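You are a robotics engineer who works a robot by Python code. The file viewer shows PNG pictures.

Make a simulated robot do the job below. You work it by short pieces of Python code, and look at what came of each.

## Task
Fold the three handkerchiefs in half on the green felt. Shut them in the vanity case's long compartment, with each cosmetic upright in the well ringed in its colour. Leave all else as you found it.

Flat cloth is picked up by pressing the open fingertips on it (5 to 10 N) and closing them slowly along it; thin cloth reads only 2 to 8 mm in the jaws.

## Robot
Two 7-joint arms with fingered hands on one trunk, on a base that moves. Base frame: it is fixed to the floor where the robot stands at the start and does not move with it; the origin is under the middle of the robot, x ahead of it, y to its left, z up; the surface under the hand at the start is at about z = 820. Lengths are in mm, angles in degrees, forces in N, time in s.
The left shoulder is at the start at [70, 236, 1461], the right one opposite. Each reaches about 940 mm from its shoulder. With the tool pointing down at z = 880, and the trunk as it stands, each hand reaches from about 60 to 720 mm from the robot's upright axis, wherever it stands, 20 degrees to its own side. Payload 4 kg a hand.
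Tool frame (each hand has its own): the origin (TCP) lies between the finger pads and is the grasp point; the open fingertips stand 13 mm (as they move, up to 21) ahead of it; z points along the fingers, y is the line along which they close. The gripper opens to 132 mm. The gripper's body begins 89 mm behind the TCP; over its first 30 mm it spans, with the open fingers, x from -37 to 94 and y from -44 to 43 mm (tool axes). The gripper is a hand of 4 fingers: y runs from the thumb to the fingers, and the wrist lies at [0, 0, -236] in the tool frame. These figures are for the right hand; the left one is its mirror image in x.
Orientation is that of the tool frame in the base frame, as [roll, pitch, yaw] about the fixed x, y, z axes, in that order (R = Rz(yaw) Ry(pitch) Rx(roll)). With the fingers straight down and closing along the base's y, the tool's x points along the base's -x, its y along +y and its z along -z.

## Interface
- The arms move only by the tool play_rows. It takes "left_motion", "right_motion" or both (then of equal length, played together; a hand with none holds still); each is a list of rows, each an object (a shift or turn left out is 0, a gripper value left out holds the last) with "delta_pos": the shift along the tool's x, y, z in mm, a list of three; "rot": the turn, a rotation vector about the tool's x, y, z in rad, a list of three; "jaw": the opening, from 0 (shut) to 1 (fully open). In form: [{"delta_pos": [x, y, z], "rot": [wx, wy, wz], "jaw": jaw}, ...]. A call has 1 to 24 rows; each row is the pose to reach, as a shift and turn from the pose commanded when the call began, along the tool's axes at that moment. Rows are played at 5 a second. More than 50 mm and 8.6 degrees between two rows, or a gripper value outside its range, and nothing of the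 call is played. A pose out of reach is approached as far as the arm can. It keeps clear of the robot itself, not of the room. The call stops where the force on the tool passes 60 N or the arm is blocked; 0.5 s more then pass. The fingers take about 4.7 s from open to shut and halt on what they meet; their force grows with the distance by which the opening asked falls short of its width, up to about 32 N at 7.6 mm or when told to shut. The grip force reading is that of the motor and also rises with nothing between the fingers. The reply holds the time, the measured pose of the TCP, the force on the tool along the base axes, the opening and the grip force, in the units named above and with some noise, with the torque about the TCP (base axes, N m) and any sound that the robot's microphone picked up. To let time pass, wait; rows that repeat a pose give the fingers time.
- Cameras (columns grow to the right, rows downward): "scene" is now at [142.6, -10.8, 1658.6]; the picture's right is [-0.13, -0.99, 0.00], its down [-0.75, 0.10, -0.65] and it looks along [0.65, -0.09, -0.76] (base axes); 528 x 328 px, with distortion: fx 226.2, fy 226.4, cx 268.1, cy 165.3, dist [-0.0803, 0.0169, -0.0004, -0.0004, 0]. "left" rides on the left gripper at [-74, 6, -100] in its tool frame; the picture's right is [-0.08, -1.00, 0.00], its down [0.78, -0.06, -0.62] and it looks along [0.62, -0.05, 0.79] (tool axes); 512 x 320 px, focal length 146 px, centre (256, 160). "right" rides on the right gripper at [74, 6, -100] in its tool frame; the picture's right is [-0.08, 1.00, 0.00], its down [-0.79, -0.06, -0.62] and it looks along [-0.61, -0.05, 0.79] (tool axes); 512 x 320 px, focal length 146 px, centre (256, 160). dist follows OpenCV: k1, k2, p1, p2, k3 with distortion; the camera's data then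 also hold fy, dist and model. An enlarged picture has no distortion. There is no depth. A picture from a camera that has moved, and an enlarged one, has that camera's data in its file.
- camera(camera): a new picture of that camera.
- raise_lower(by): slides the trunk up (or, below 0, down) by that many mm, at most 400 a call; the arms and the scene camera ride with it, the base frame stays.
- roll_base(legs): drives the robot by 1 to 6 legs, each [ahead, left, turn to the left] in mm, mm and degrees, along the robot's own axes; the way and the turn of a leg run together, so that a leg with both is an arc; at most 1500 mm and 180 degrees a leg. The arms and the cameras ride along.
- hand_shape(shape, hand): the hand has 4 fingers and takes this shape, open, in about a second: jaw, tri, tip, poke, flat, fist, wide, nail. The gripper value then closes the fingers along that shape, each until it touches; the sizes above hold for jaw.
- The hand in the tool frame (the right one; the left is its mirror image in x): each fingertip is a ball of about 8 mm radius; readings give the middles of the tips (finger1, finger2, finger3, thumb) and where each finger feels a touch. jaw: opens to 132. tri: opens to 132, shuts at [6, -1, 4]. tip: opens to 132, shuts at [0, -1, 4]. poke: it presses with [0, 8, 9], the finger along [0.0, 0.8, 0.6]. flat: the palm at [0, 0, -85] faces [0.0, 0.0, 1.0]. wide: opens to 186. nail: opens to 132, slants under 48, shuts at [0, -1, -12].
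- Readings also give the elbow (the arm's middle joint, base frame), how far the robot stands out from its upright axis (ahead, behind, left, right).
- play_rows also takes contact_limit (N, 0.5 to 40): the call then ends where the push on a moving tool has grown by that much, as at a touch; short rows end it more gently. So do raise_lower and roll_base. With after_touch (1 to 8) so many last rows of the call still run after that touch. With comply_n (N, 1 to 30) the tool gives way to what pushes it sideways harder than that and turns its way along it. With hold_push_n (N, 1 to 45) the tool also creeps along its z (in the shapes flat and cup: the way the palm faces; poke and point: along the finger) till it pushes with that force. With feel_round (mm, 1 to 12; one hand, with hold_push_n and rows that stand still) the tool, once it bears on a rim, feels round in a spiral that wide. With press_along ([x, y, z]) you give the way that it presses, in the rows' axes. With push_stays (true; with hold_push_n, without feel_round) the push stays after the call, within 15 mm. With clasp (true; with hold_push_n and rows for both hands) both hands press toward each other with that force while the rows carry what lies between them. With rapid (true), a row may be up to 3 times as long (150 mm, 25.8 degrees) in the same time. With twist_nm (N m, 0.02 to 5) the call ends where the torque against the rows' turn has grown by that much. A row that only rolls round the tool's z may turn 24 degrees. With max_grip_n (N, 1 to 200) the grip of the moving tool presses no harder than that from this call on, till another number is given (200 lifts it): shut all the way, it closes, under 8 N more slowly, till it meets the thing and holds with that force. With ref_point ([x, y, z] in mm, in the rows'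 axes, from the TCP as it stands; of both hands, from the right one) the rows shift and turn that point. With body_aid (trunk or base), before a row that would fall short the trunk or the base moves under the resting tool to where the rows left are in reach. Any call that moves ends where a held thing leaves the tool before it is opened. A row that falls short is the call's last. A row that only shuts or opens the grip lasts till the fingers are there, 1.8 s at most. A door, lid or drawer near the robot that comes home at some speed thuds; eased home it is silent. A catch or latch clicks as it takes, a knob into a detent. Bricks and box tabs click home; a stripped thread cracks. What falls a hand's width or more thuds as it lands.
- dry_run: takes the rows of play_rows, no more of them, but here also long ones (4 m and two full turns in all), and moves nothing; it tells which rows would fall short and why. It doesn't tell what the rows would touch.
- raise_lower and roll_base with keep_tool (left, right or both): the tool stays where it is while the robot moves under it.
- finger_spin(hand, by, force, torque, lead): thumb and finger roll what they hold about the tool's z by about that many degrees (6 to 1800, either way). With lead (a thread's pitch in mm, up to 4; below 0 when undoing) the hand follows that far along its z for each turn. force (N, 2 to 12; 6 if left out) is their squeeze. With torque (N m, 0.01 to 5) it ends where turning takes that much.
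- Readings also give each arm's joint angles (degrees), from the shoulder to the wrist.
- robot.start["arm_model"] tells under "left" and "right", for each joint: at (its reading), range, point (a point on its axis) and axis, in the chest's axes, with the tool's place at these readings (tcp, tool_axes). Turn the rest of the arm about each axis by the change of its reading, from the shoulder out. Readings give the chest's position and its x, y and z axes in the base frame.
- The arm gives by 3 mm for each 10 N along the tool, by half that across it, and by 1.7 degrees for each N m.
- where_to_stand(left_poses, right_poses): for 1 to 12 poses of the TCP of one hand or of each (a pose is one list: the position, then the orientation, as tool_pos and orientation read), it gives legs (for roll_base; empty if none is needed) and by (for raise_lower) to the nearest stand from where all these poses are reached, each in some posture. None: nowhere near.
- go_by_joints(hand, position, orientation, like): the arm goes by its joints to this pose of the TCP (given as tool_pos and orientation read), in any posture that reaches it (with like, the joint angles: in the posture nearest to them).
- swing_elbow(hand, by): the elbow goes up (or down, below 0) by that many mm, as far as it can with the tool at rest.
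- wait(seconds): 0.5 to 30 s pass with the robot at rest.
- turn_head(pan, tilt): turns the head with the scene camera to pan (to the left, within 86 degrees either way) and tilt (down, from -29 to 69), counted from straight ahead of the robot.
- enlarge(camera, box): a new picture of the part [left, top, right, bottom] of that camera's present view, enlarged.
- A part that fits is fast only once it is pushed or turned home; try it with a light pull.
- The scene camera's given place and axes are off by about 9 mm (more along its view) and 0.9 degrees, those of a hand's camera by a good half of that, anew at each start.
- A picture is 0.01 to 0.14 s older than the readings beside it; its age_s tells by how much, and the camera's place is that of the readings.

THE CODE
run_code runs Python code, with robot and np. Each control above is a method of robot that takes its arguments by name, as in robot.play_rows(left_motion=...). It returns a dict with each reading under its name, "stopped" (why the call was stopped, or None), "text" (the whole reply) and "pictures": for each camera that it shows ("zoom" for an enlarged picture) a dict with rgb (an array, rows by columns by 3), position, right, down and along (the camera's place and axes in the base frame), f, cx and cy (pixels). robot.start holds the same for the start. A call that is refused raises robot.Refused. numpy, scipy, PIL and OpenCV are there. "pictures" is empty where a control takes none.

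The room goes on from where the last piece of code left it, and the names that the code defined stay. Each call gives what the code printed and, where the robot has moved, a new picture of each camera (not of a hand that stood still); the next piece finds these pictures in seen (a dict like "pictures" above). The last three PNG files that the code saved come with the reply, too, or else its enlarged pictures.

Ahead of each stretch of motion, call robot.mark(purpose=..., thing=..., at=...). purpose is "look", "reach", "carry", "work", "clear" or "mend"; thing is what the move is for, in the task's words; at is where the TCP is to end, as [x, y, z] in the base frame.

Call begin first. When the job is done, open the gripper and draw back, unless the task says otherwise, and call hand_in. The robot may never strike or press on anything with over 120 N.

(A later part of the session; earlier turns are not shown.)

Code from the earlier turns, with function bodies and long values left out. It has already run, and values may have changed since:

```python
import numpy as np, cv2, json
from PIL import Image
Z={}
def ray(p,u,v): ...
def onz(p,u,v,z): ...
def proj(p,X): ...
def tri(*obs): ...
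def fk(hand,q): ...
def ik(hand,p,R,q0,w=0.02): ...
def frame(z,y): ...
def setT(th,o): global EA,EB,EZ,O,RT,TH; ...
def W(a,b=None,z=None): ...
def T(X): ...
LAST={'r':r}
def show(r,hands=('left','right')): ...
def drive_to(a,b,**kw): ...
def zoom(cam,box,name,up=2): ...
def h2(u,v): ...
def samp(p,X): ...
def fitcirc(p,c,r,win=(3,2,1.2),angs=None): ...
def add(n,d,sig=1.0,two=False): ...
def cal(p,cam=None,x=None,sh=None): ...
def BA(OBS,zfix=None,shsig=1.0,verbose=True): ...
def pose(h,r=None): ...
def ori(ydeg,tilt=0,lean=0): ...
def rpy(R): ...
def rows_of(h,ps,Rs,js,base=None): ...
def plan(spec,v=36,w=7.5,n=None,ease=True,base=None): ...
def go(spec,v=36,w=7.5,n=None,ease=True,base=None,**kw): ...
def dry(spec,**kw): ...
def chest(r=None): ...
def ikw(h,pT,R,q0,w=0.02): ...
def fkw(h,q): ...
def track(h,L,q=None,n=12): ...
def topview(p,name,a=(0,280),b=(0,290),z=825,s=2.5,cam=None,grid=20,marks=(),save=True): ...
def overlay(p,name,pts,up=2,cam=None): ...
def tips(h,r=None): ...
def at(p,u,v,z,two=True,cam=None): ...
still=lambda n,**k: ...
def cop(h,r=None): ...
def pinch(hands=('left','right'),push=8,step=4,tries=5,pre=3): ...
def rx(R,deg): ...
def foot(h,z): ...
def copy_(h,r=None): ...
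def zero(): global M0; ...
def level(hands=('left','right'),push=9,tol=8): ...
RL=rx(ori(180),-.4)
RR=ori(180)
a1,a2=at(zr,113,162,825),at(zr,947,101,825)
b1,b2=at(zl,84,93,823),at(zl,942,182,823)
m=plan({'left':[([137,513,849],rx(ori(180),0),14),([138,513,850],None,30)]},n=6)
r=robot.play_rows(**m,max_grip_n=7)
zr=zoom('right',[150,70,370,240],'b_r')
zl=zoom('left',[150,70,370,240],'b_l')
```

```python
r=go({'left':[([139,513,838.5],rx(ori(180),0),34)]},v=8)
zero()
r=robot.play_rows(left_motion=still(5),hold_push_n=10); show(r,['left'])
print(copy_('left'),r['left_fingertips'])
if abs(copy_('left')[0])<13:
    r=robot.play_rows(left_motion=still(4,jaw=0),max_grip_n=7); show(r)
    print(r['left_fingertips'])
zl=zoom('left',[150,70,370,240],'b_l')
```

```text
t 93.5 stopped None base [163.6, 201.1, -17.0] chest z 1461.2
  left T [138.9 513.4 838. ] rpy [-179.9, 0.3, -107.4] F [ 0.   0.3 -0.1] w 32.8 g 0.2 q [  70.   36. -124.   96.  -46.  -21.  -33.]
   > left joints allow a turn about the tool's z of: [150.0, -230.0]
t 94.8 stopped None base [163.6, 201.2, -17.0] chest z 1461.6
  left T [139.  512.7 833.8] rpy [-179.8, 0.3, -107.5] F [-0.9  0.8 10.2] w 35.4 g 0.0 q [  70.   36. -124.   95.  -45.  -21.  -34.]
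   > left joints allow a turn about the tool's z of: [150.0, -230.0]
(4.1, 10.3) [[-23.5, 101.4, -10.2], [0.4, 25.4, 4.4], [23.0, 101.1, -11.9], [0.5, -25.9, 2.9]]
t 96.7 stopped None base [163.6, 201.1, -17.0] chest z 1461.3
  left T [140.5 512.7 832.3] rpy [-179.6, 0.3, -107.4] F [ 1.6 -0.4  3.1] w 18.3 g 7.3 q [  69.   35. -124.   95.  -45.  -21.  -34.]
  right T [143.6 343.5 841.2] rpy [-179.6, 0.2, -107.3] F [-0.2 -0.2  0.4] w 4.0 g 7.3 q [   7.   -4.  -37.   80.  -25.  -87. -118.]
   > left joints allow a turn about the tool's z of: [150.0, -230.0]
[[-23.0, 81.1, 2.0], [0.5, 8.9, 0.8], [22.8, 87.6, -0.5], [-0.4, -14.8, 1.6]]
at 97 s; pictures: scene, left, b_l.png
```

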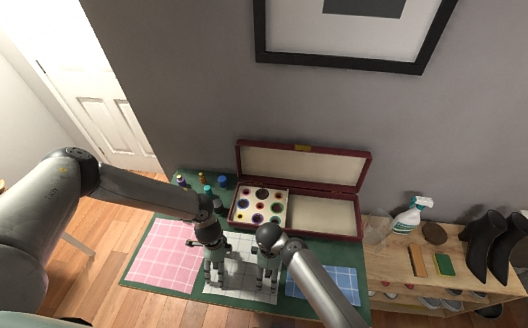

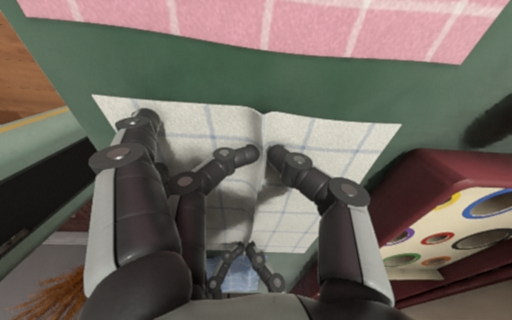

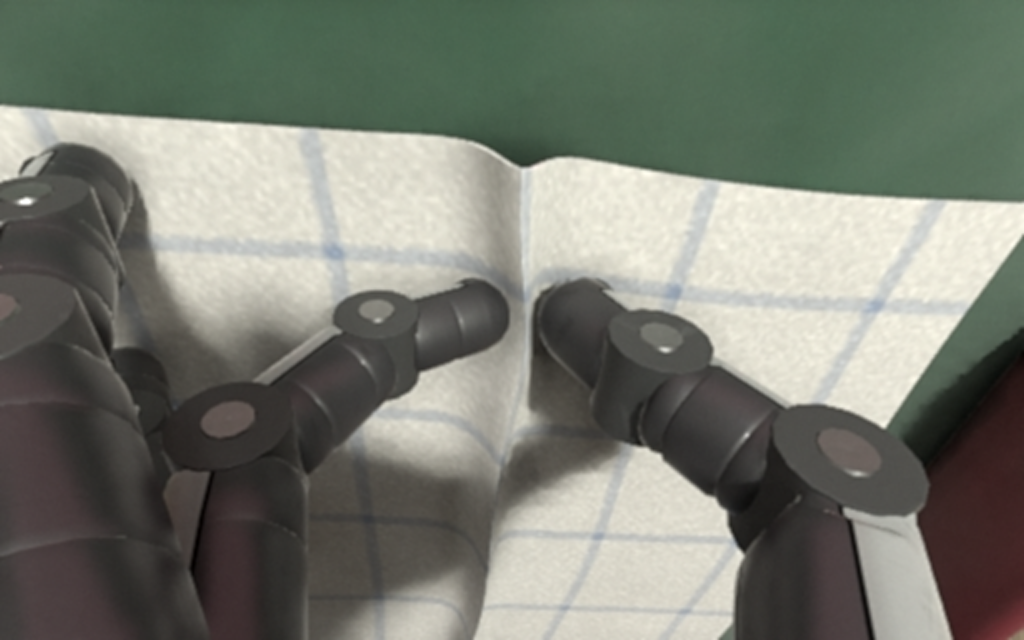

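```python
robot.mark(purpose='work',thing='white handkerchief',at=W(140,513,835).tolist())
r=robot.play_rows(left_motion=[{'jaw':0,'delta_pos':[0,0,-1]},{'jaw':0,'delta_pos':[0,0,-2]}]+still(4,jaw=0,delta_pos=[0,0,-2.5]),max_grip_n=9); show(r,['left'])
print(r['left_fingertips'])
zl=zoom('left',[190,90,330,200],'b_l')
```

```text
t 98.2 stopped None base [163.6, 201.2, -17.0] chest z 1461.3
  left T [139.5 512.7 833.3] rpy [-179.9, 0.3, -107.4] F [-0.1  0.7  1.4] w 8.6 g 9.1 q [  70.   35. -124.   95.  -45.  -21.  -34.]
   > left joints allow a turn about the tool's z of: [150.0, -230.0]
[[-23.8, 78.2, 4.2], [0.5, 5.9, 2.6], [22.6, 87.0, 0.4], [-1.2, -11.3, 2.7]]
at 98 s; pictures: scene, left, b_l.png
```

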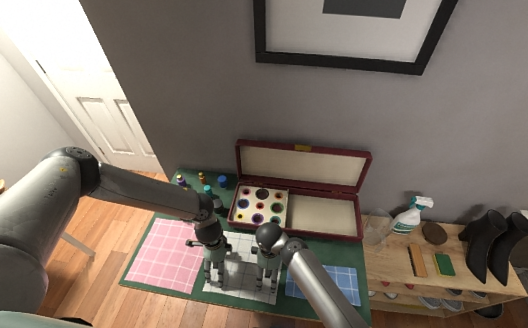

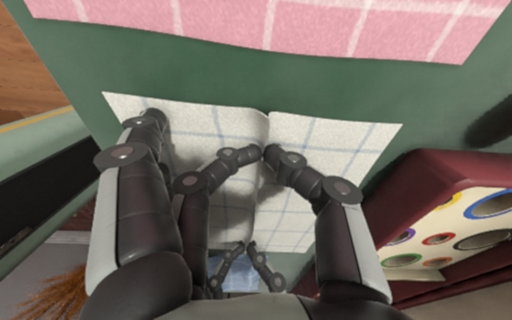

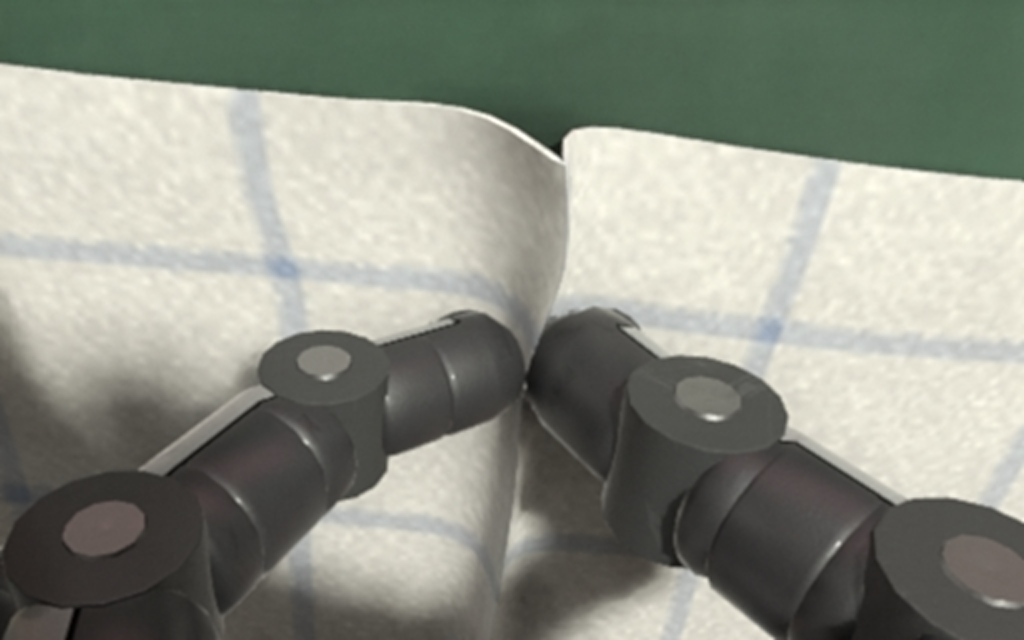

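```python
robot.mark(purpose='work',thing='white handkerchief',at=W(245,344,958).tolist())
RL=ori(180); RR=ori(180)
spec={'left':[([141,512.7,858],RL),([180,512.5,925],ori(180,4)),([232,512.5,955],ori(180,8))],'right':[([146,343.5,863],RR),([189,343.5,929],ori(180,4)),([245,343.5,959],ori(180,8))]}
m=plan(spec,v=14); t=robot.dry_run(**m)['text']; print(t.split('\n')[0])
if t.startswith('every row'):
    r=go(spec,v=14); print(r['left_fingertips'],r['right_fingertips'])
    zr=zoom('right',[150,50,370,260],'b_r'); zl=zoom('left',[150,50,370,260],'b_l')
```

```text
every row is in reach
t 102.3 stopped None base [163.6, 201.2, -17.0] chest z 1461.3
  left T [231.9 513.5 954.5] rpy [-172.3, 0.1, -107.0] F [ 0.  -0.1 -0.3] w 8.4 g 9.1 q [  83.   40. -118.  103.  -55.  -19.  -30.]
  right T [245.  342.6 957.7] rpy [-172.0, 0.0, -107.0] F [0.1 0.2 0.1] w 4.0 g 6.6 q [  16.   -8.  -32.   86.  -19.  -97. -128.]
   > left joints allow a turn about the tool's z of: [150.0, -210.0]
   > right joints allow a turn about the tool's z of: [360.0, 0.0]
[[-23.8, 78.2, 4.2], [0.5, 5.9, 2.6], [22.6, 87.0, 0.4], [-1.2, -11.3, 2.7]] [[23.6, 77.3, 4.3], [-0.3, 15.2, 4.2], [-22.6, 77.3, 4.0], [0.0, -2.3, 2.5]]
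at 103 s; pictures: scene, right, left, b_r.png, b_l.png
```

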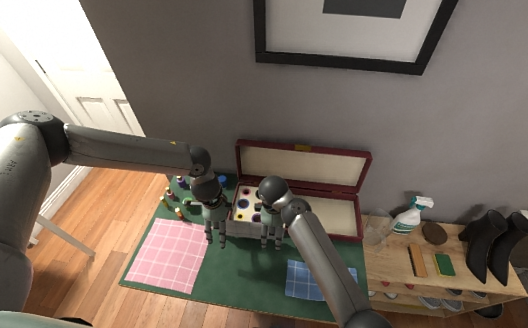

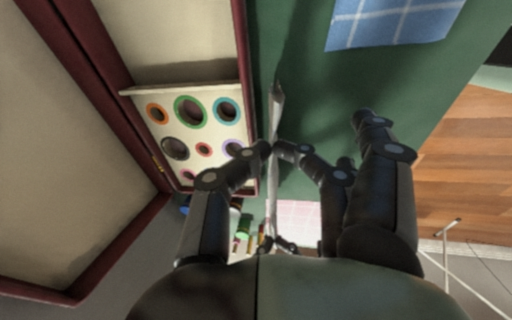

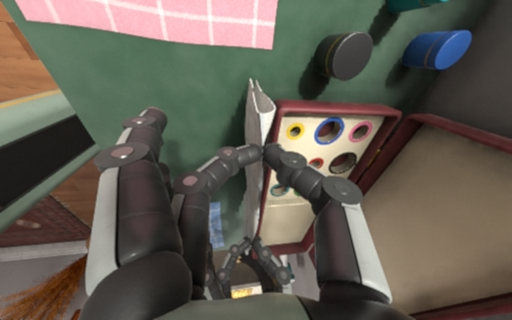

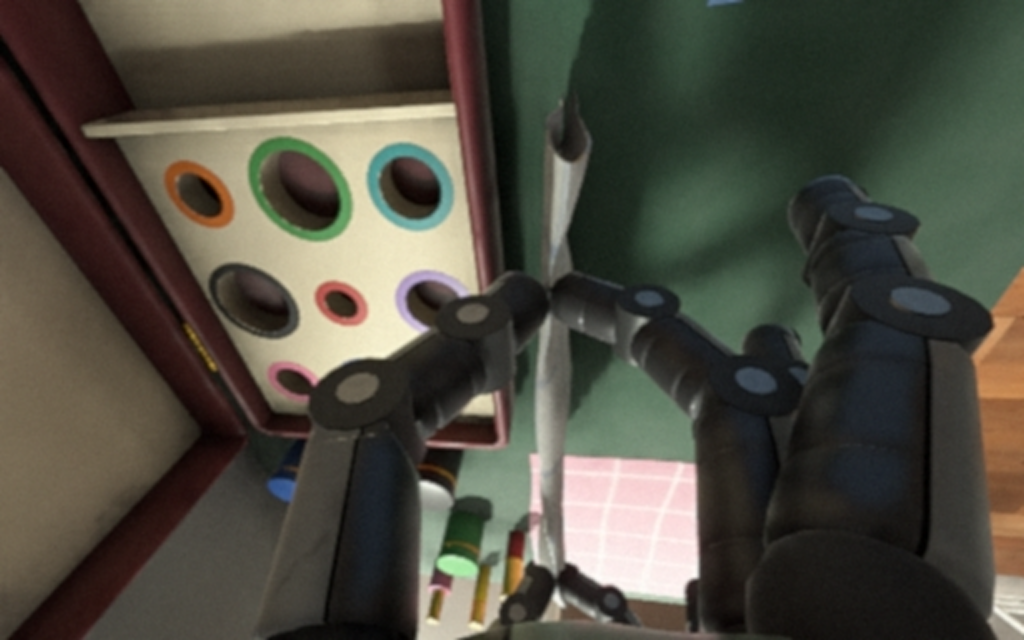

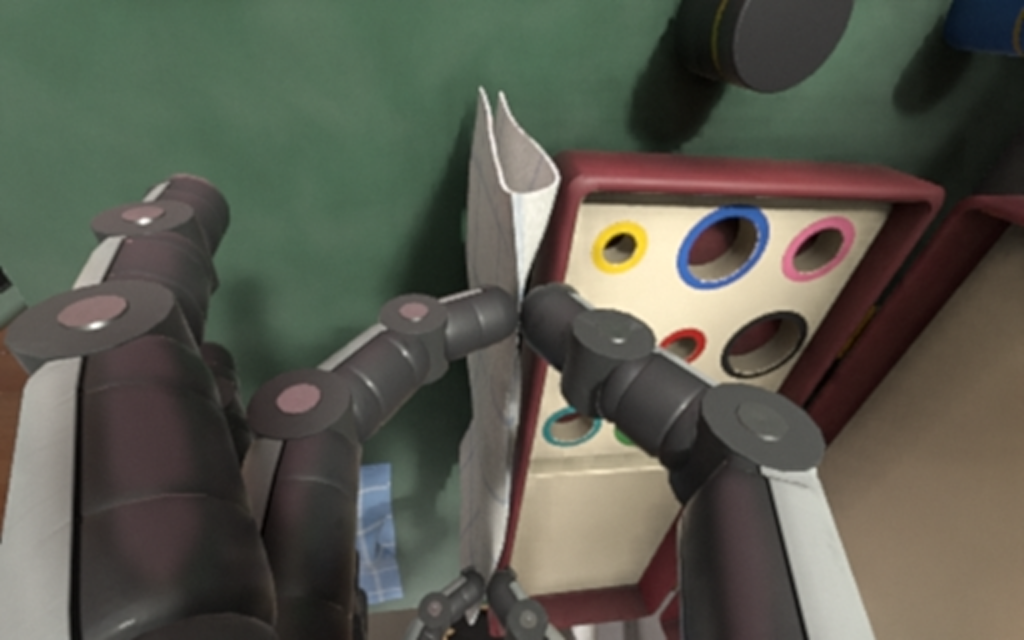

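```python
robot.mark(purpose='work',thing='white handkerchief',at=W(98,343,846).tolist())
pa=[(212,942,6),(150,892,3),(98,846,0)]
r=go({'left':[([a-13,513,z-4],ori(180,t)) for a,z,t in pa],'right':[([a,343,z],ori(180,t)) for a,z,t in pa]},v=16)
robot.mark(purpose='clear',thing='white handkerchief',at=W(72,343,895).tolist())
r=go({'left':[([67,513,842],RL,30),([60,513,860],RL,32),([60,513,891],RL,32)],'right':[([76,343,846],RR,30),([70,343,864],RR,32),([70,343,895],RR,32)]},v=12)
zr=zoom('right',[90,50,330,250],'b_r'); zl=zoom('left',[190,60,430,260],'b_l')
a=topview(seen['right'] if False else zr,'tr',a=(40,240),b=(280,580),s=2,save=False); b=topview(zl,'tl',a=(40,240),b=(280,580),s=2,z=822,save=False)
Image.fromarray(np.hstack([b,a])).save('t.png')
```

```text
t 106.2 stopped None base [163.6, 201.2, -17.0] chest z 1461.0
  left T [ 85.5 512.5 841.5] rpy [-179.5, -0.3, -106.9] F [ 0.1  0.2 -0.1] w 8.4 g 8.5 q [  68.   40. -125.  105.  -44.  -28.  -31.]
  right T [ 97.9 343.6 845.4] rpy [-179.9, 0.1, -107.2] F [ 0.2 -0.   0.3] w 4.2 g 7.3 q [   2.   -1.  -41.   88.  -19.  -90. -120.]
   > left joints allow a turn about the tool's z of: [150.0, -220.0]
   > right joints allow a turn about the tool's z of: [160.0, -180.0]
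t 108.7 stopped None base [163.6, 201.1, -17.0] chest z 1461.7
  left T [ 60.3 512.7 891.3] rpy [179.9, 0.1, -106.9] F [ 0.1  0.2 -0.3] w 31.0 g 0.0 q [  73.   43. -125.  116.  -51.  -30.  -24.]
  right T [ 70.2 343.1 895.7] rpy [-179.9, 0.1, -107.3] F [-0.1  0.2  0.4] w 29.9 g 0.1 q [  -3.   -1.  -41.   99.  -20.  -98. -119.]
   > left joints allow a turn about the tool's z of: [150.0, -200.0]
   > right joints allow a turn about the tool's z of: [360.0, -70.0]
at 109 s; pictures: scene, right, left, b_r.png, b_l.png, t.png
```

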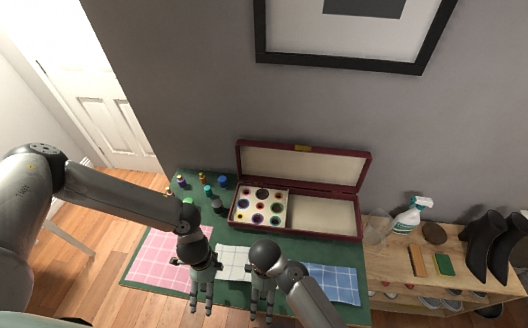

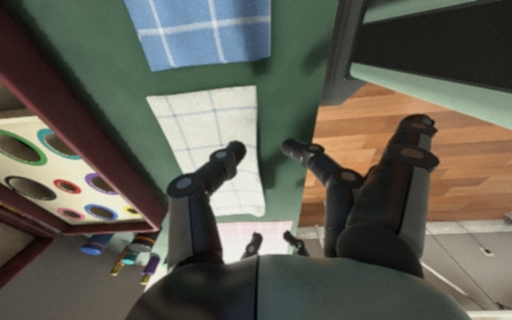

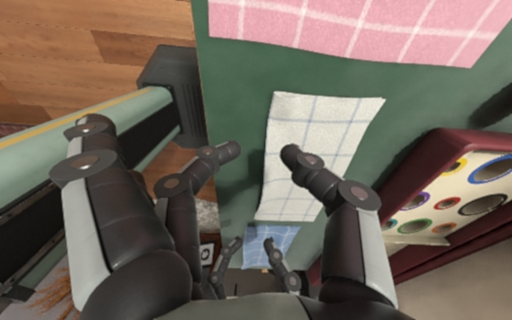

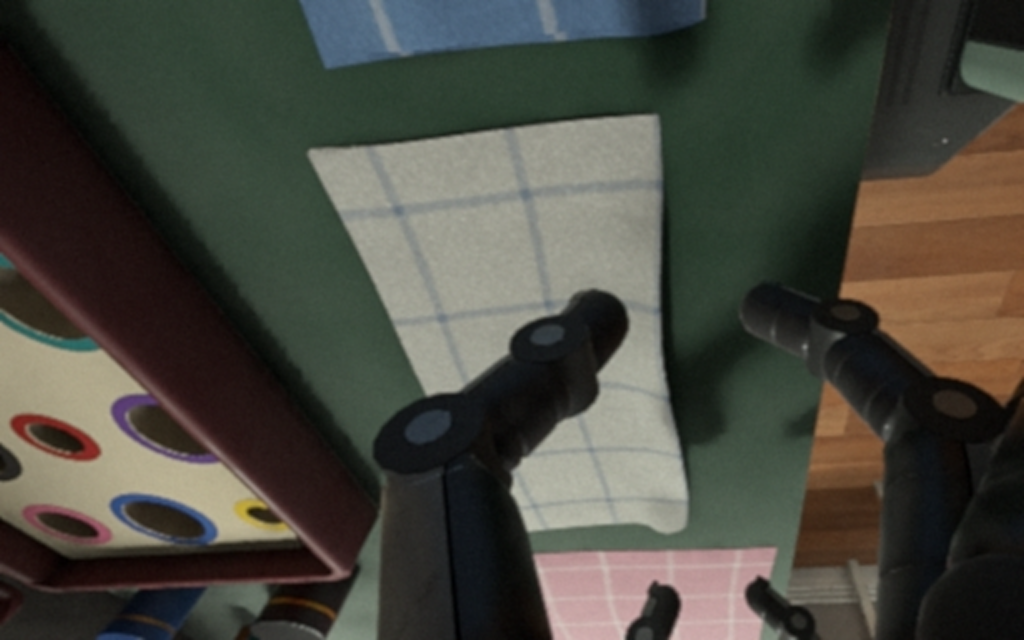

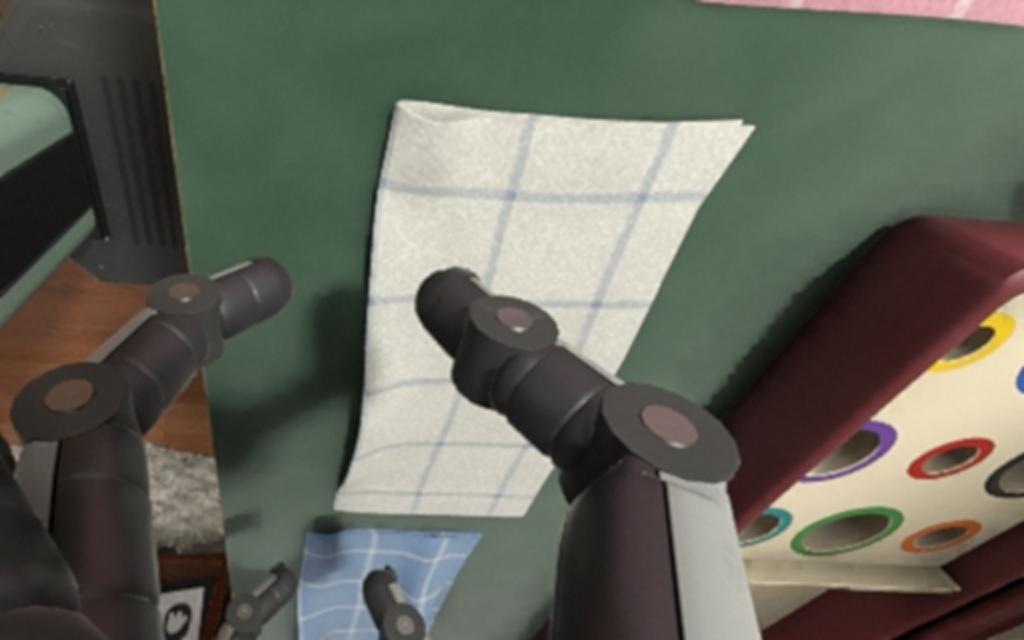

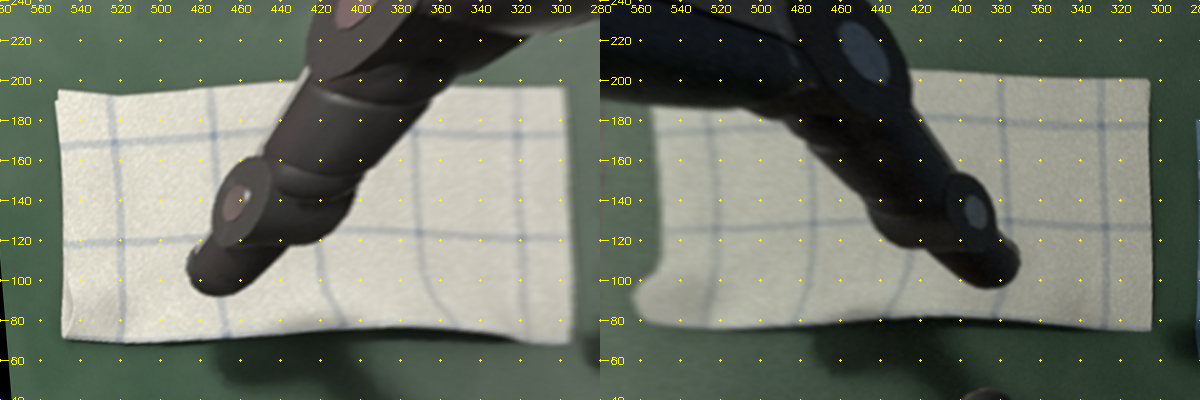

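```python
print('floor strip tip now',at(Z['a_cloth'],640,590,0).round(),'at start',T(onz(cal(Z['s4']),245,212,0)).round())
robot.mark(purpose='reach',thing='pink handkerchief',at=W(140,627,872).tolist())
r=drive_to(-260,578)
r=go({'left':[([137,797,866],ori(180),33)],'right':[([139.5,627,870],RR,33)]},v=26)
zr=zoom('right',[100,50,420,250],'b_r'); zl=zoom('left',[100,50,420,250],'b_l')
```

```text
floor strip tip now [ 46. 294.   0.] at start [ 50. 296.   0.]
leg [ -0.4 283.1  -0.1]
t 111.4 stopped None base [246.9, 471.0, -17.0] chest z 1462.0
  left T [ 59.5 796.8 891.2] rpy [179.8, 0.1, -106.8] F [-0.1  0.4 -0.2] w 31.0 g 0.0 q [  73.   43. -125.  116.  -51.  -30.  -24.]
  right T [ 70.1 627.  895.8] rpy [-179.9, 0.1, -107.2] F [-0.5  0.4  0.1] w 29.9 g 0.0 q [  -3.   -1.  -41.   99.  -20.  -98. -119.]
base T [-259.  577.    0.]
t 112.8 stopped None base [246.9, 470.9, -17.0] chest z 1462.0
  left T [137.2 796.2 868. ] rpy [179.8, 0.1, -106.9] F [ 0.   0.2 -0.1] w 31.9 g 0.0 q [  72.   38. -122.  101.  -50.  -21.  -31.]
  right T [139.4 626.2 871.9] rpy [-179.9, 0.1, -107.1] F [-0.1  0.3  1.1] w 30.8 g 0.1 q [   5.   -5.  -36.   86.  -22.  -93. -122.]
   > left joints allow a turn about the tool's z of: [150.0, -220.0]
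   > right joints allow a turn about the tool's z of: [150.0, -80.0]
at 113 s; pictures: scene, right, left, b_r.png, b_l.png
```

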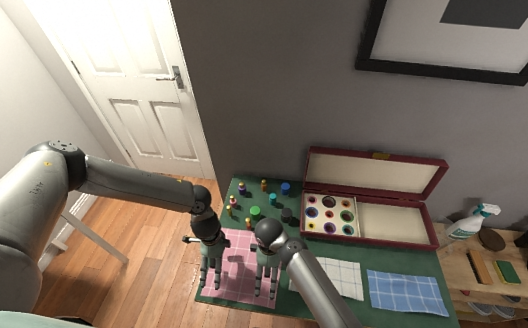

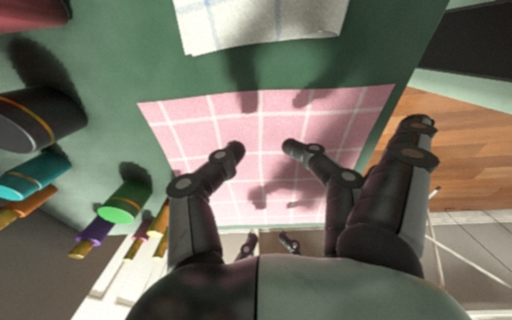

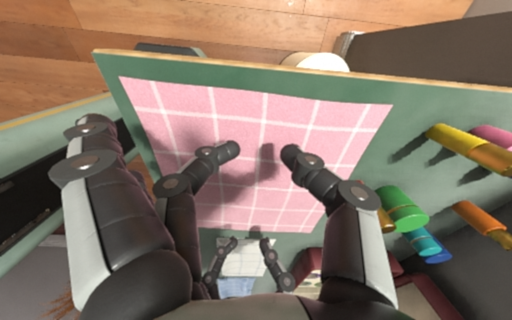

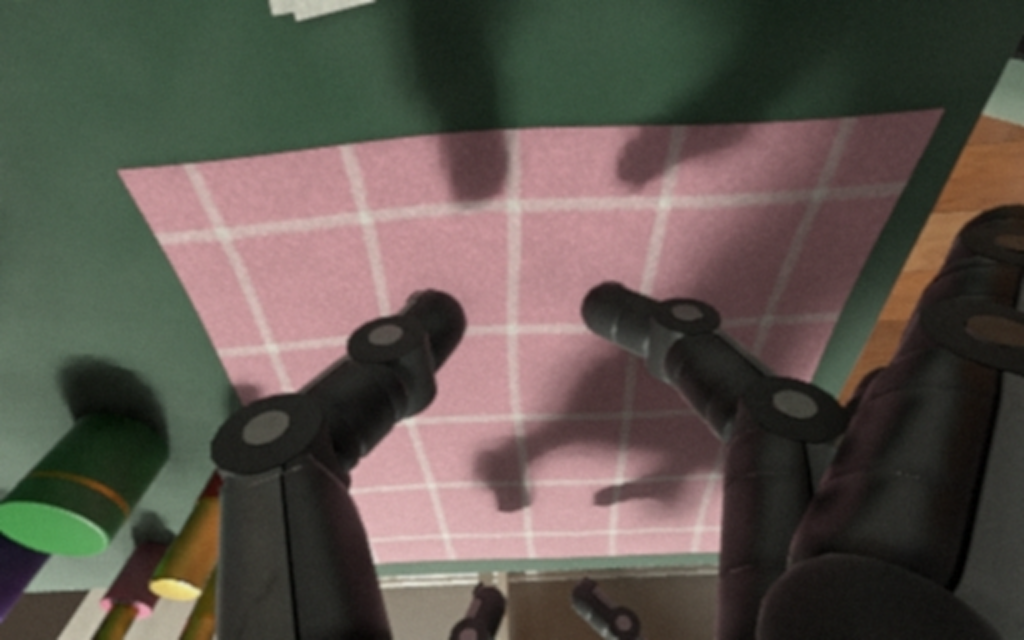

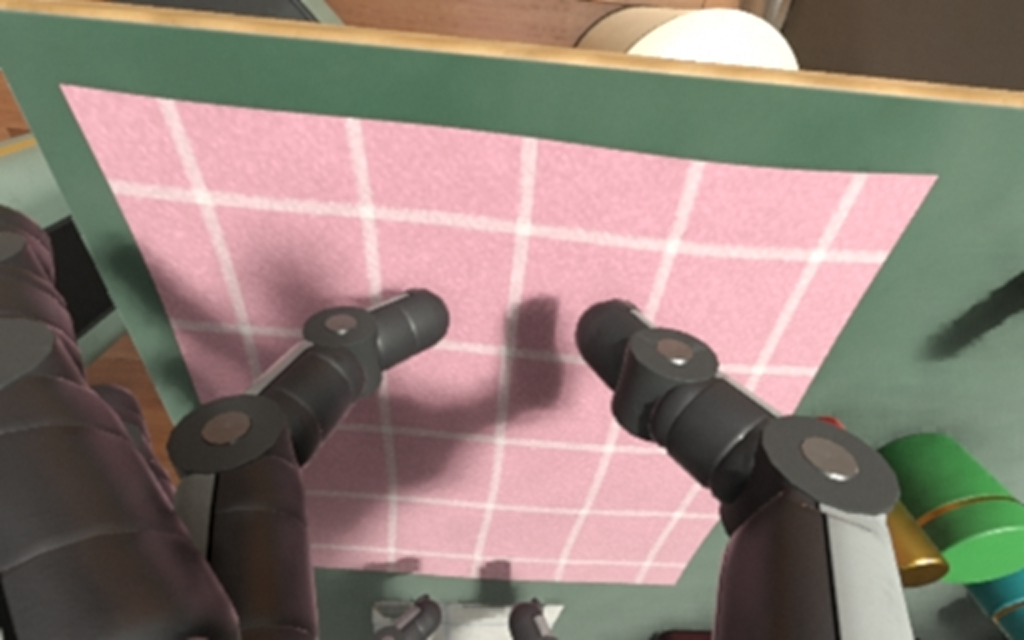

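```python
a1,a2=at(zr,118,171,825),at(zr,944,108,825); sr=at(zr,514,240,825)
b1,b2=at(zl,61,84,822.5),at(zl,937,176,822.5); sl=at(zl,518,270,822.5)
print((a1+a2)/2,sr,(b1+b2)/2,sl)
aR=((a1+a2)[0]/2+sr[0])/2-.5; aL=((b1+b2)[0]/2+sl[0])/2+.5; print(aR,aL)
RL=ori(180)
r=go({'left':[([aL,797,838.5],RL)],'right':[([aR,627,843],RR)]},v=14)
zero()
r=robot.play_rows(left_motion=still(5),right_motion=still(5),hold_push_n=9.5); show(r)
print(copy_('left'),copy_('right'))
if max(abs(copy_('left')[0]),abs(copy_('right')[0]))<9:
    robot.mark(purpose='work',thing='pink handkerchief',at=W(aR,627,839).tolist())
    r=robot.play_rows(left_motion=still(4,jaw=0),right_motion=still(4,jaw=0),max_grip_n=9); show(r)
    print(r['left_fingertips'],r['right_fingertips'])
zr=zoom('right',[150,70,370,240],'b_r'); zl=zoom('left',[150,70,370,240],'b_l')
```

```text
[140.    591.073 825.   ] [141.389 622.916 825.   ] [134.742 836.939 822.5  ] [138.231 793.268 822.5  ]
140.1949185262893 136.98661677127888
t 114.0 stopped None base [246.9, 470.9, -17.0] chest z 1462.0
  left T [136.7 796.7 838.1] rpy [-179.7, 0.0, -107.3] F [-0.   0.4  0.1] w 31.9 g 0.1 q [  69.   37. -122.   96.  -46.  -22.  -34.]
  right T [139.8 627.  842.8] rpy [180.0, 0.0, -107.1] F [-0.4 -0.   0.4] w 30.8 g 0.0 q [   7.   -4.  -37.   81.  -21.  -88. -121.]
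   > left joints allow a turn about the tool's z of: [150.0, -230.0]
   > right joints allow a turn about the tool's z of: [100.0, -180.0]
t 115.3 stopped None base [246.8, 470.9, -17.0] chest z 1462.2
  left T [136.5 797.6 833.7] rpy [-179.8, 0.1, -107.3] F [-0.6  2.5 10.6] w 33.9 g 0.0 q [  68.   36. -122.   95.  -46.  -21.  -35.]
  right T [140.3 626.8 839.2] rpy [-179.9, 0.0, -107.1] F [-1.5 -2.2  9.1] w 33.7 g 0.1 q [   7.   -4.  -38.   79.  -21.  -87. -121.]
   > right_touch: [-, -, -, [-3.4, -27.9, 14.2]]
   > left joints allow a turn about the tool's z of: [150.0, -230.0]
   > right joints allow a turn about the tool's z of: [100.0, -180.0]
(10.4, 10.5) (19.2, 8.7)
at 115 s; pictures: scene, right, left, b_r.png, b_l.png
```

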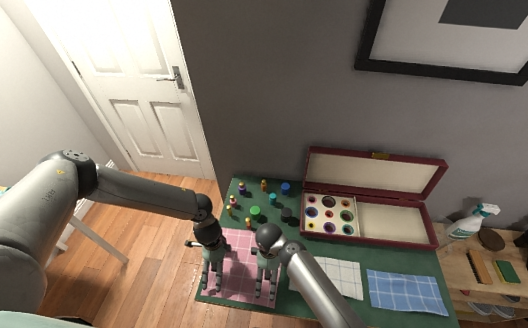

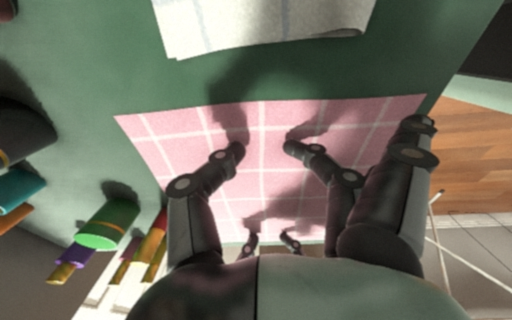

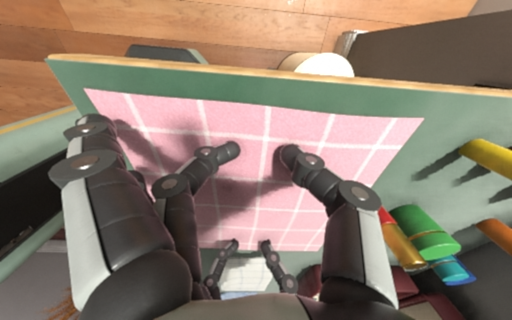

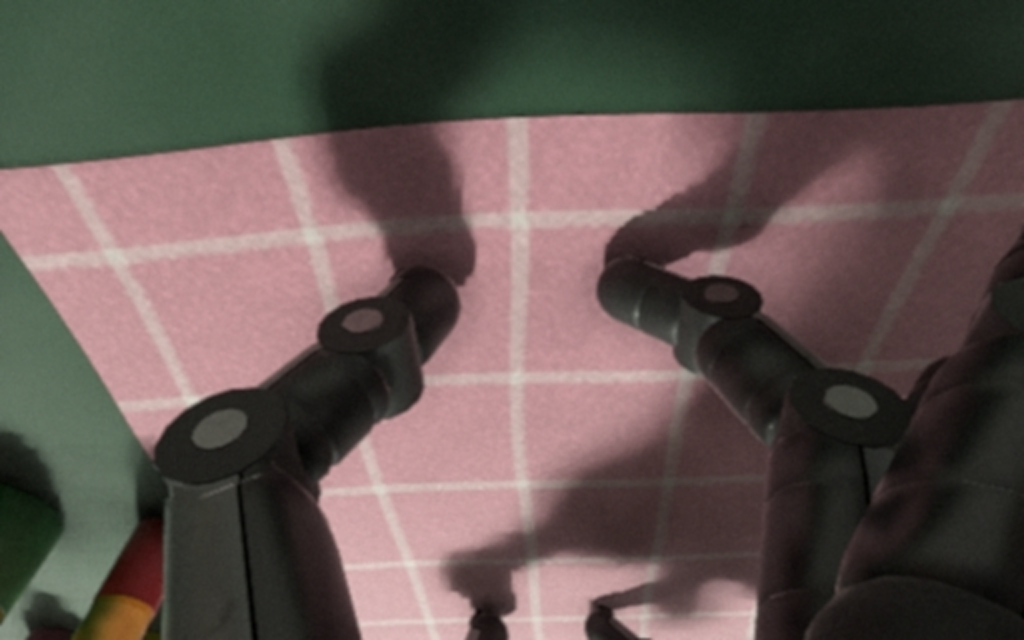

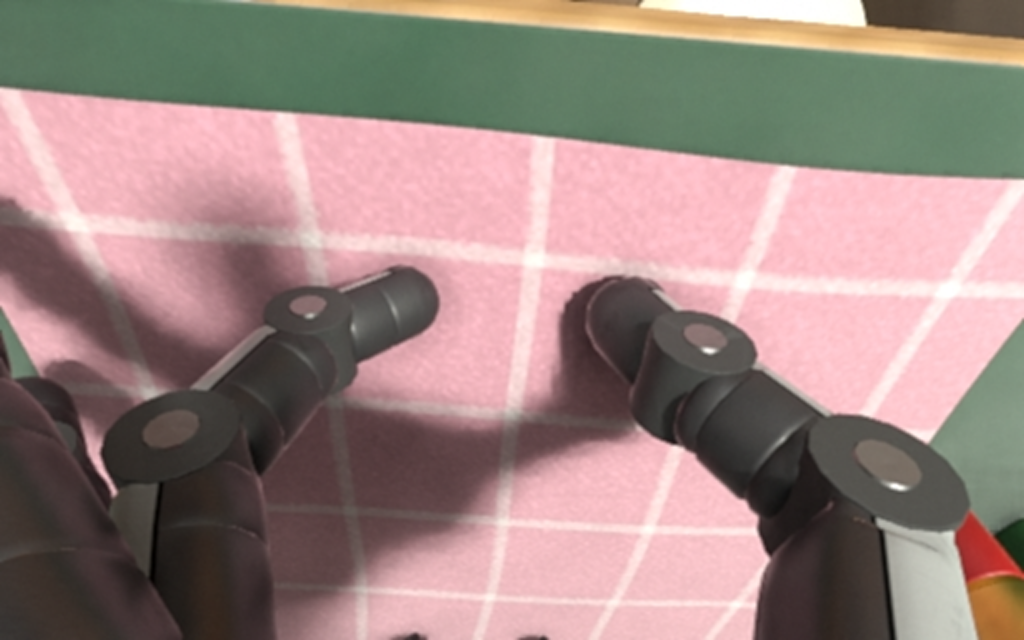

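```python
robot.mark(purpose='work',thing='pink handkerchief',at=W(aR,627,839).tolist())
r=robot.play_rows(left_motion=still(3,rot=[-.0025,0,0]),right_motion=still(3,rot=[-.004,0,0]),hold_push_n=9.5); LAST['r']=r
print(copy_('left'),copy_('right'))
r=robot.play_rows(left_motion=still(4,jaw=0),right_motion=still(4,jaw=0),max_grip_n=9); show(r)
print(r['left_fingertips'],r['right_fingertips'])
zr=zoom('right',[150,70,370,240],'b_r'); zl=zoom('left',[150,70,370,240],'b_l')
```

```text
(9.6, 10.0) (16.2, 9.4)
t 118.3 stopped stopped in row 1 (left hand): the held thing left the tool; the commanded pose is now the measured one base [246.8, 471.0, -17.0] chest z 1461.9
  left T [134.4 797.  834.4] rpy [179.9, 0.1, -107.3] F [-3.1  0.7  5.7] w 10.8 g 3.6 q [  68.   36. -122.   96.  -46.  -21.  -34.]
  right T [143.2 627.7 840.4] rpy [-179.8, 0.0, -107.1] F [0.1 0.7 0.2] w 14.5 g 0.0 q [   7.   -4.  -38.   80.  -21.  -87. -121.]
   > left joints allow a turn about the tool's z of: [150.0, -230.0]
   > right joints allow a turn about the tool's z of: [100.0, -180.0]
   > stopped in row 1 (left hand): the held thing left the tool; the commanded pose is now the measured one
[[-23.2, 102.4, -11.3], [-0.6, 8.6, 5.9], [23.2, 102.0, -11.4], [-0.3, -19.7, 2.9]] [[22.6, 102.7, -11.9], [-0.1, 25.0, 4.9], [-22.2, 100.3, -10.1], [-0.2, -9.6, 3.8]]
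at 119 s; pictures: scene, right, left, b_r.png, b_l.png
```

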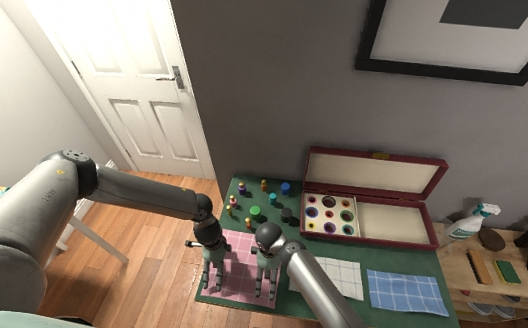

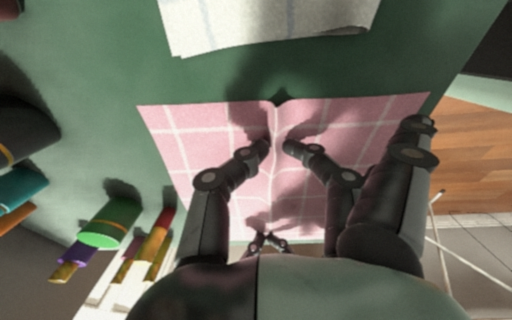

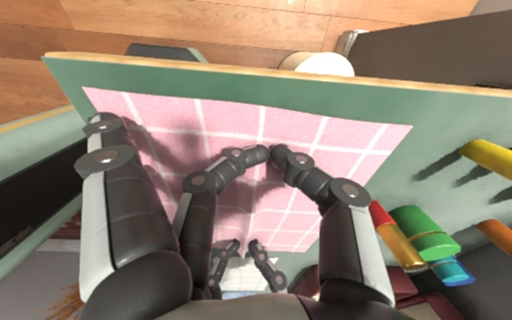

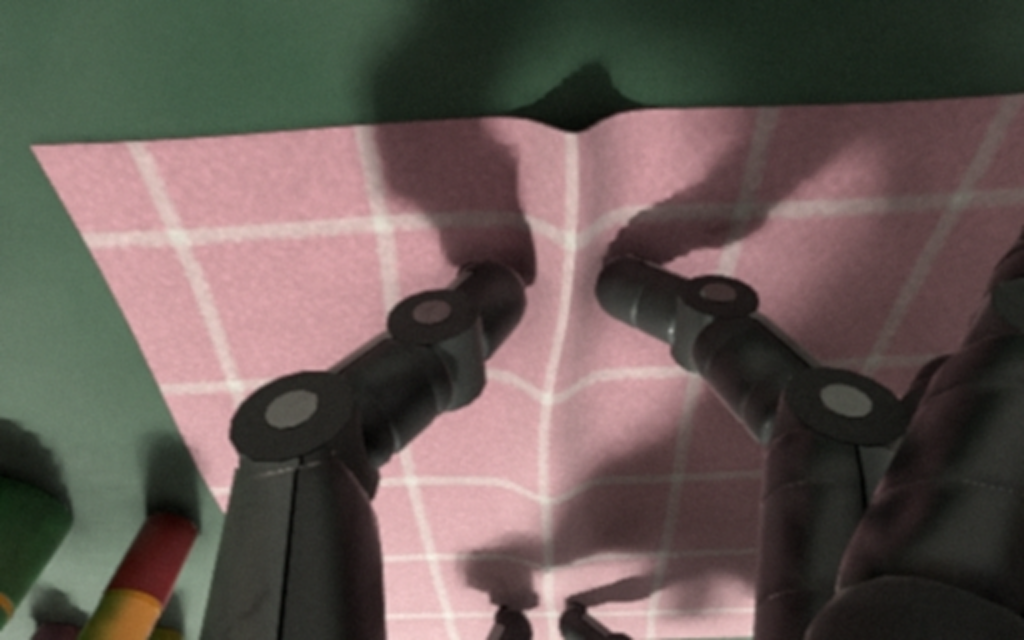

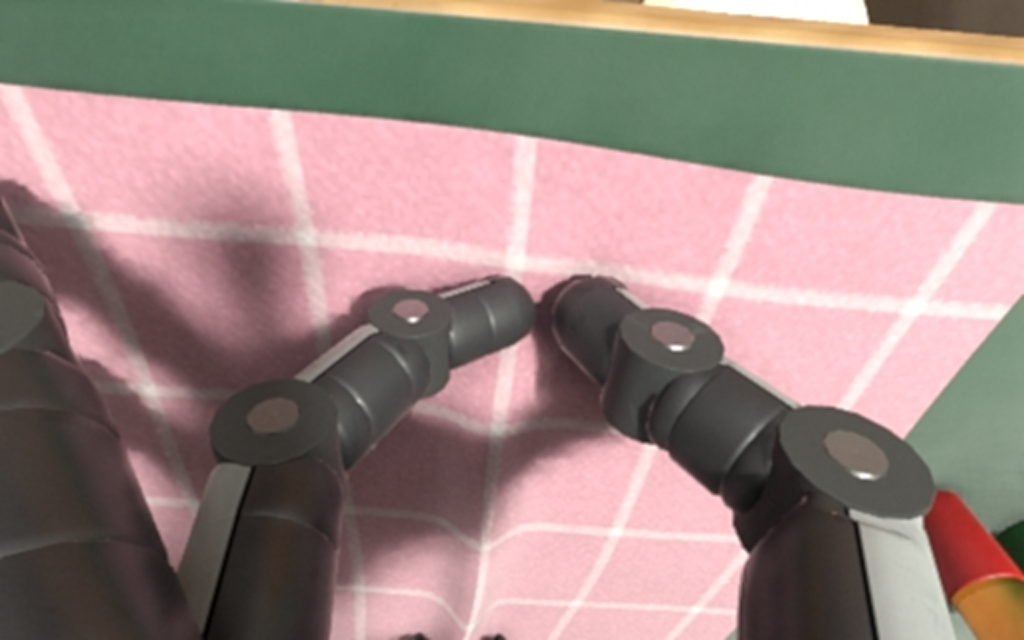

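```python
robot.mark(purpose='mend',thing='pink handkerchief',at=W(137,797,848).tolist())
r=go({'left':[([135.5,797,847],ori(180),14),([137,797,848],None,35)]},n=5)
robot.mark(purpose='work',thing='pink handkerchief',at=W(143,627,839).tolist())
r=robot.play_rows(right_motion=still(3),hold_push_n=5); show(r,['right'])
r=robot.play_rows(right_motion=still(3,jaw=0),max_grip_n=9); show(r)
print(r['left_fingertips'],r['right_fingertips'])
zr=zoom('right',[150,70,370,240],'b_r'); zl=zoom('left',[150,70,370,240],'b_l')
overlay(zl,'b_l',foot('left',822))
```

```text
t 121.3 stopped None base [246.9, 470.9, -17.0] chest z 1461.9
  left T [138.9 797.2 847.3] rpy [-179.7, 0.0, -107.2] F [ 0.   0.3 -0.2] w 33.7 g 0.0 q [  70.   38. -122.   98.  -48.  -22.  -34.]
   > left joints allow a turn about the tool's z of: [150.0, -230.0]
t 122.1 stopped None base [246.9, 470.9, -17.1] chest z 1461.9
  right T [143.2 627.8 840. ] rpy [-179.8, 0.0, -107.1] F [-0.6 -0.3  4.1] w 0.0 g 9.3 q [   7.   -4.  -37.   79.  -21.  -87. -121.]
   > right_touch: [-, -, -, [-5.8, -3.9, 15.1]]
   > right joints allow a turn about the tool's z of: [100.0, -180.0]
t 122.8 stopped None base [246.9, 470.9, -17.0] chest z 1461.9
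  left T [138.7 797.  847.3] rpy [-179.7, 0.0, -107.2] F [ 0.   0.3 -0.1] w 33.7 g 0.0 q [  70.   38. -122.   98.  -48.  -22.  -34.]
  right T [143.2 627.8 840. ] rpy [-179.9, 0.0, -107.1] F [-0.8 -0.6  4.2] w 0.0 g 8.8 q [   7.   -4.  -37.   79.  -21.  -87. -121.]
   > right_touch: [-, -, -, [-6.1, -3.9, 14.1]]
   > right joints allow a turn about the tool's z of: [100.0, -180.0]
[[-23.6, 101.4, -12.3], [0.1, 26.1, 5.3], [23.1, 103.2, -12.7], [0.3, -26.8, 4.2]] [[23.0, 83.6, 1.9], [-0.5, 13.7, 5.8], [-22.9, 77.9, 3.1], [0.6, -2.8, 4.3]]
at 123 s; pictures: scene, right, left, b_r.png, b_l.png
```

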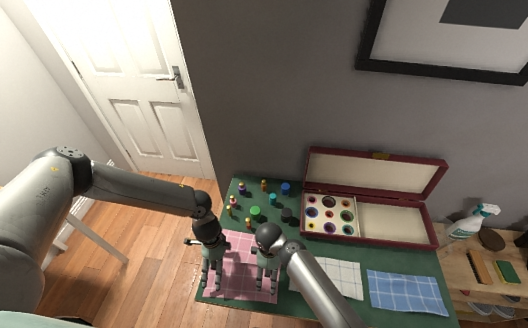

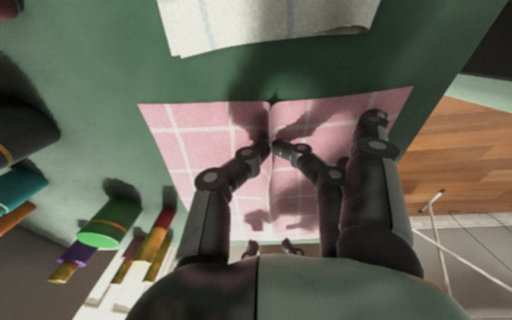

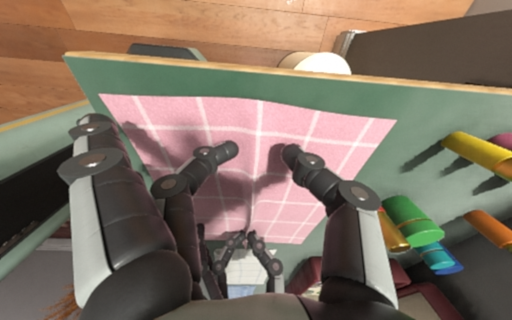

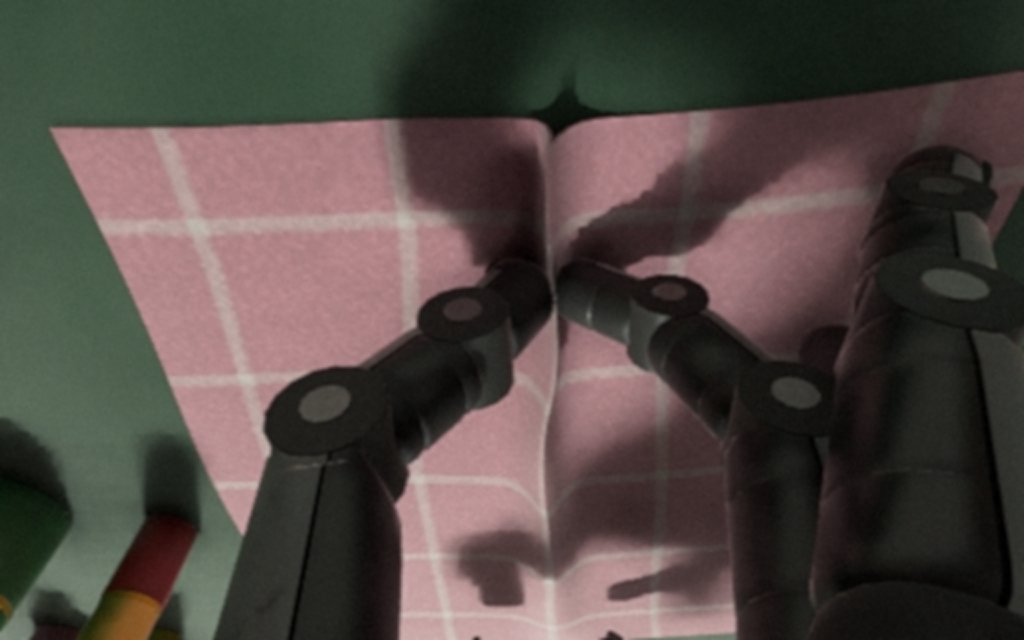

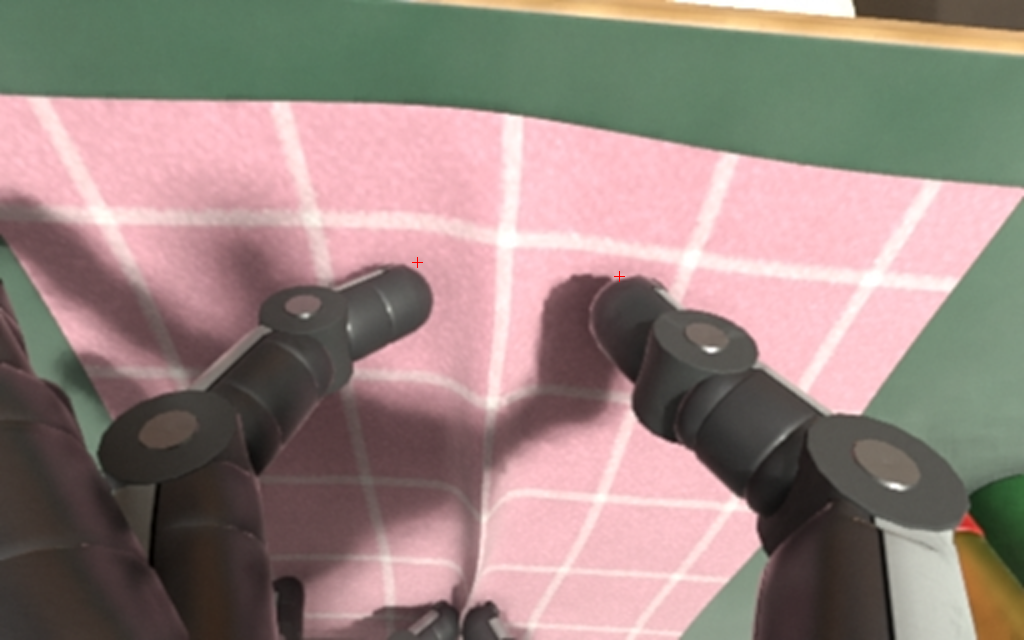

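```python
robot.mark(purpose='mend',thing='pink handkerchief',at=W(137.5,797,834).tolist())
r=go({'left':[([137.5,797,838],ori(180))]},v=8)
zero()
r=robot.play_rows(left_motion=still(5),hold_push_n=10); show(r,['left']); print(copy_('left'))
r=robot.play_rows(left_motion=still(4,jaw=0),max_grip_n=9); show(r,['left']); print(r['left_fingertips'])
zl=zoom('left',[190,90,330,200],'b_l')
```

```text
t 123.7 stopped None base [246.9, 470.9, -17.0] chest z 1461.9
  left T [138.7 797.  837.9] rpy [-179.8, 0.0, -106.7] F [-0.1  0.3  0. ] w 33.7 g 0.1 q [  69.   37. -122.   96.  -46.  -22.  -34.]
   > right_touch: [-, -, -, [-6.0, -4.3, 14.7]]
   > left joints allow a turn about the tool's z of: [150.0, -230.0]
t 124.9 stopped None base [246.9, 471.0, -17.0] chest z 1462.0
  left T [137.9 797.6 833.9] rpy [-179.7, 0.0, -106.7] F [-0.5  2.9 11. ] w 35.4 g 0.0 q [  68.   37. -122.   95.  -46.  -22.  -35.]
   > right_touch: [-, -, -, [-5.8, -4.1, 14.3]]
   > left joints allow a turn about the tool's z of: [150.0, -230.0]
(-0.1, 11.0)
t 126.8 stopped None base [246.9, 470.9, -17.1] chest z 1462.0
  left T [139.  796.2 832. ] rpy [-179.9, -0.2, -106.7] F [2.4 0.4 4.1] w 14.5 g 8.8 q [  68.   36. -122.   95.  -46.  -21.  -35.]
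   > right_touch: [-, -, -, [-5.5, -3.8, 15.0]]
   > left joints allow a turn about the tool's z of: [150.0, -230.0]
[[-23.2, 88.0, -1.2], [-0.1, 6.9, 0.6], [23.0, 87.4, -0.9], [-0.4, -12.0, 0.6]]
at 127 s; pictures: scene, left, b_l.png
```

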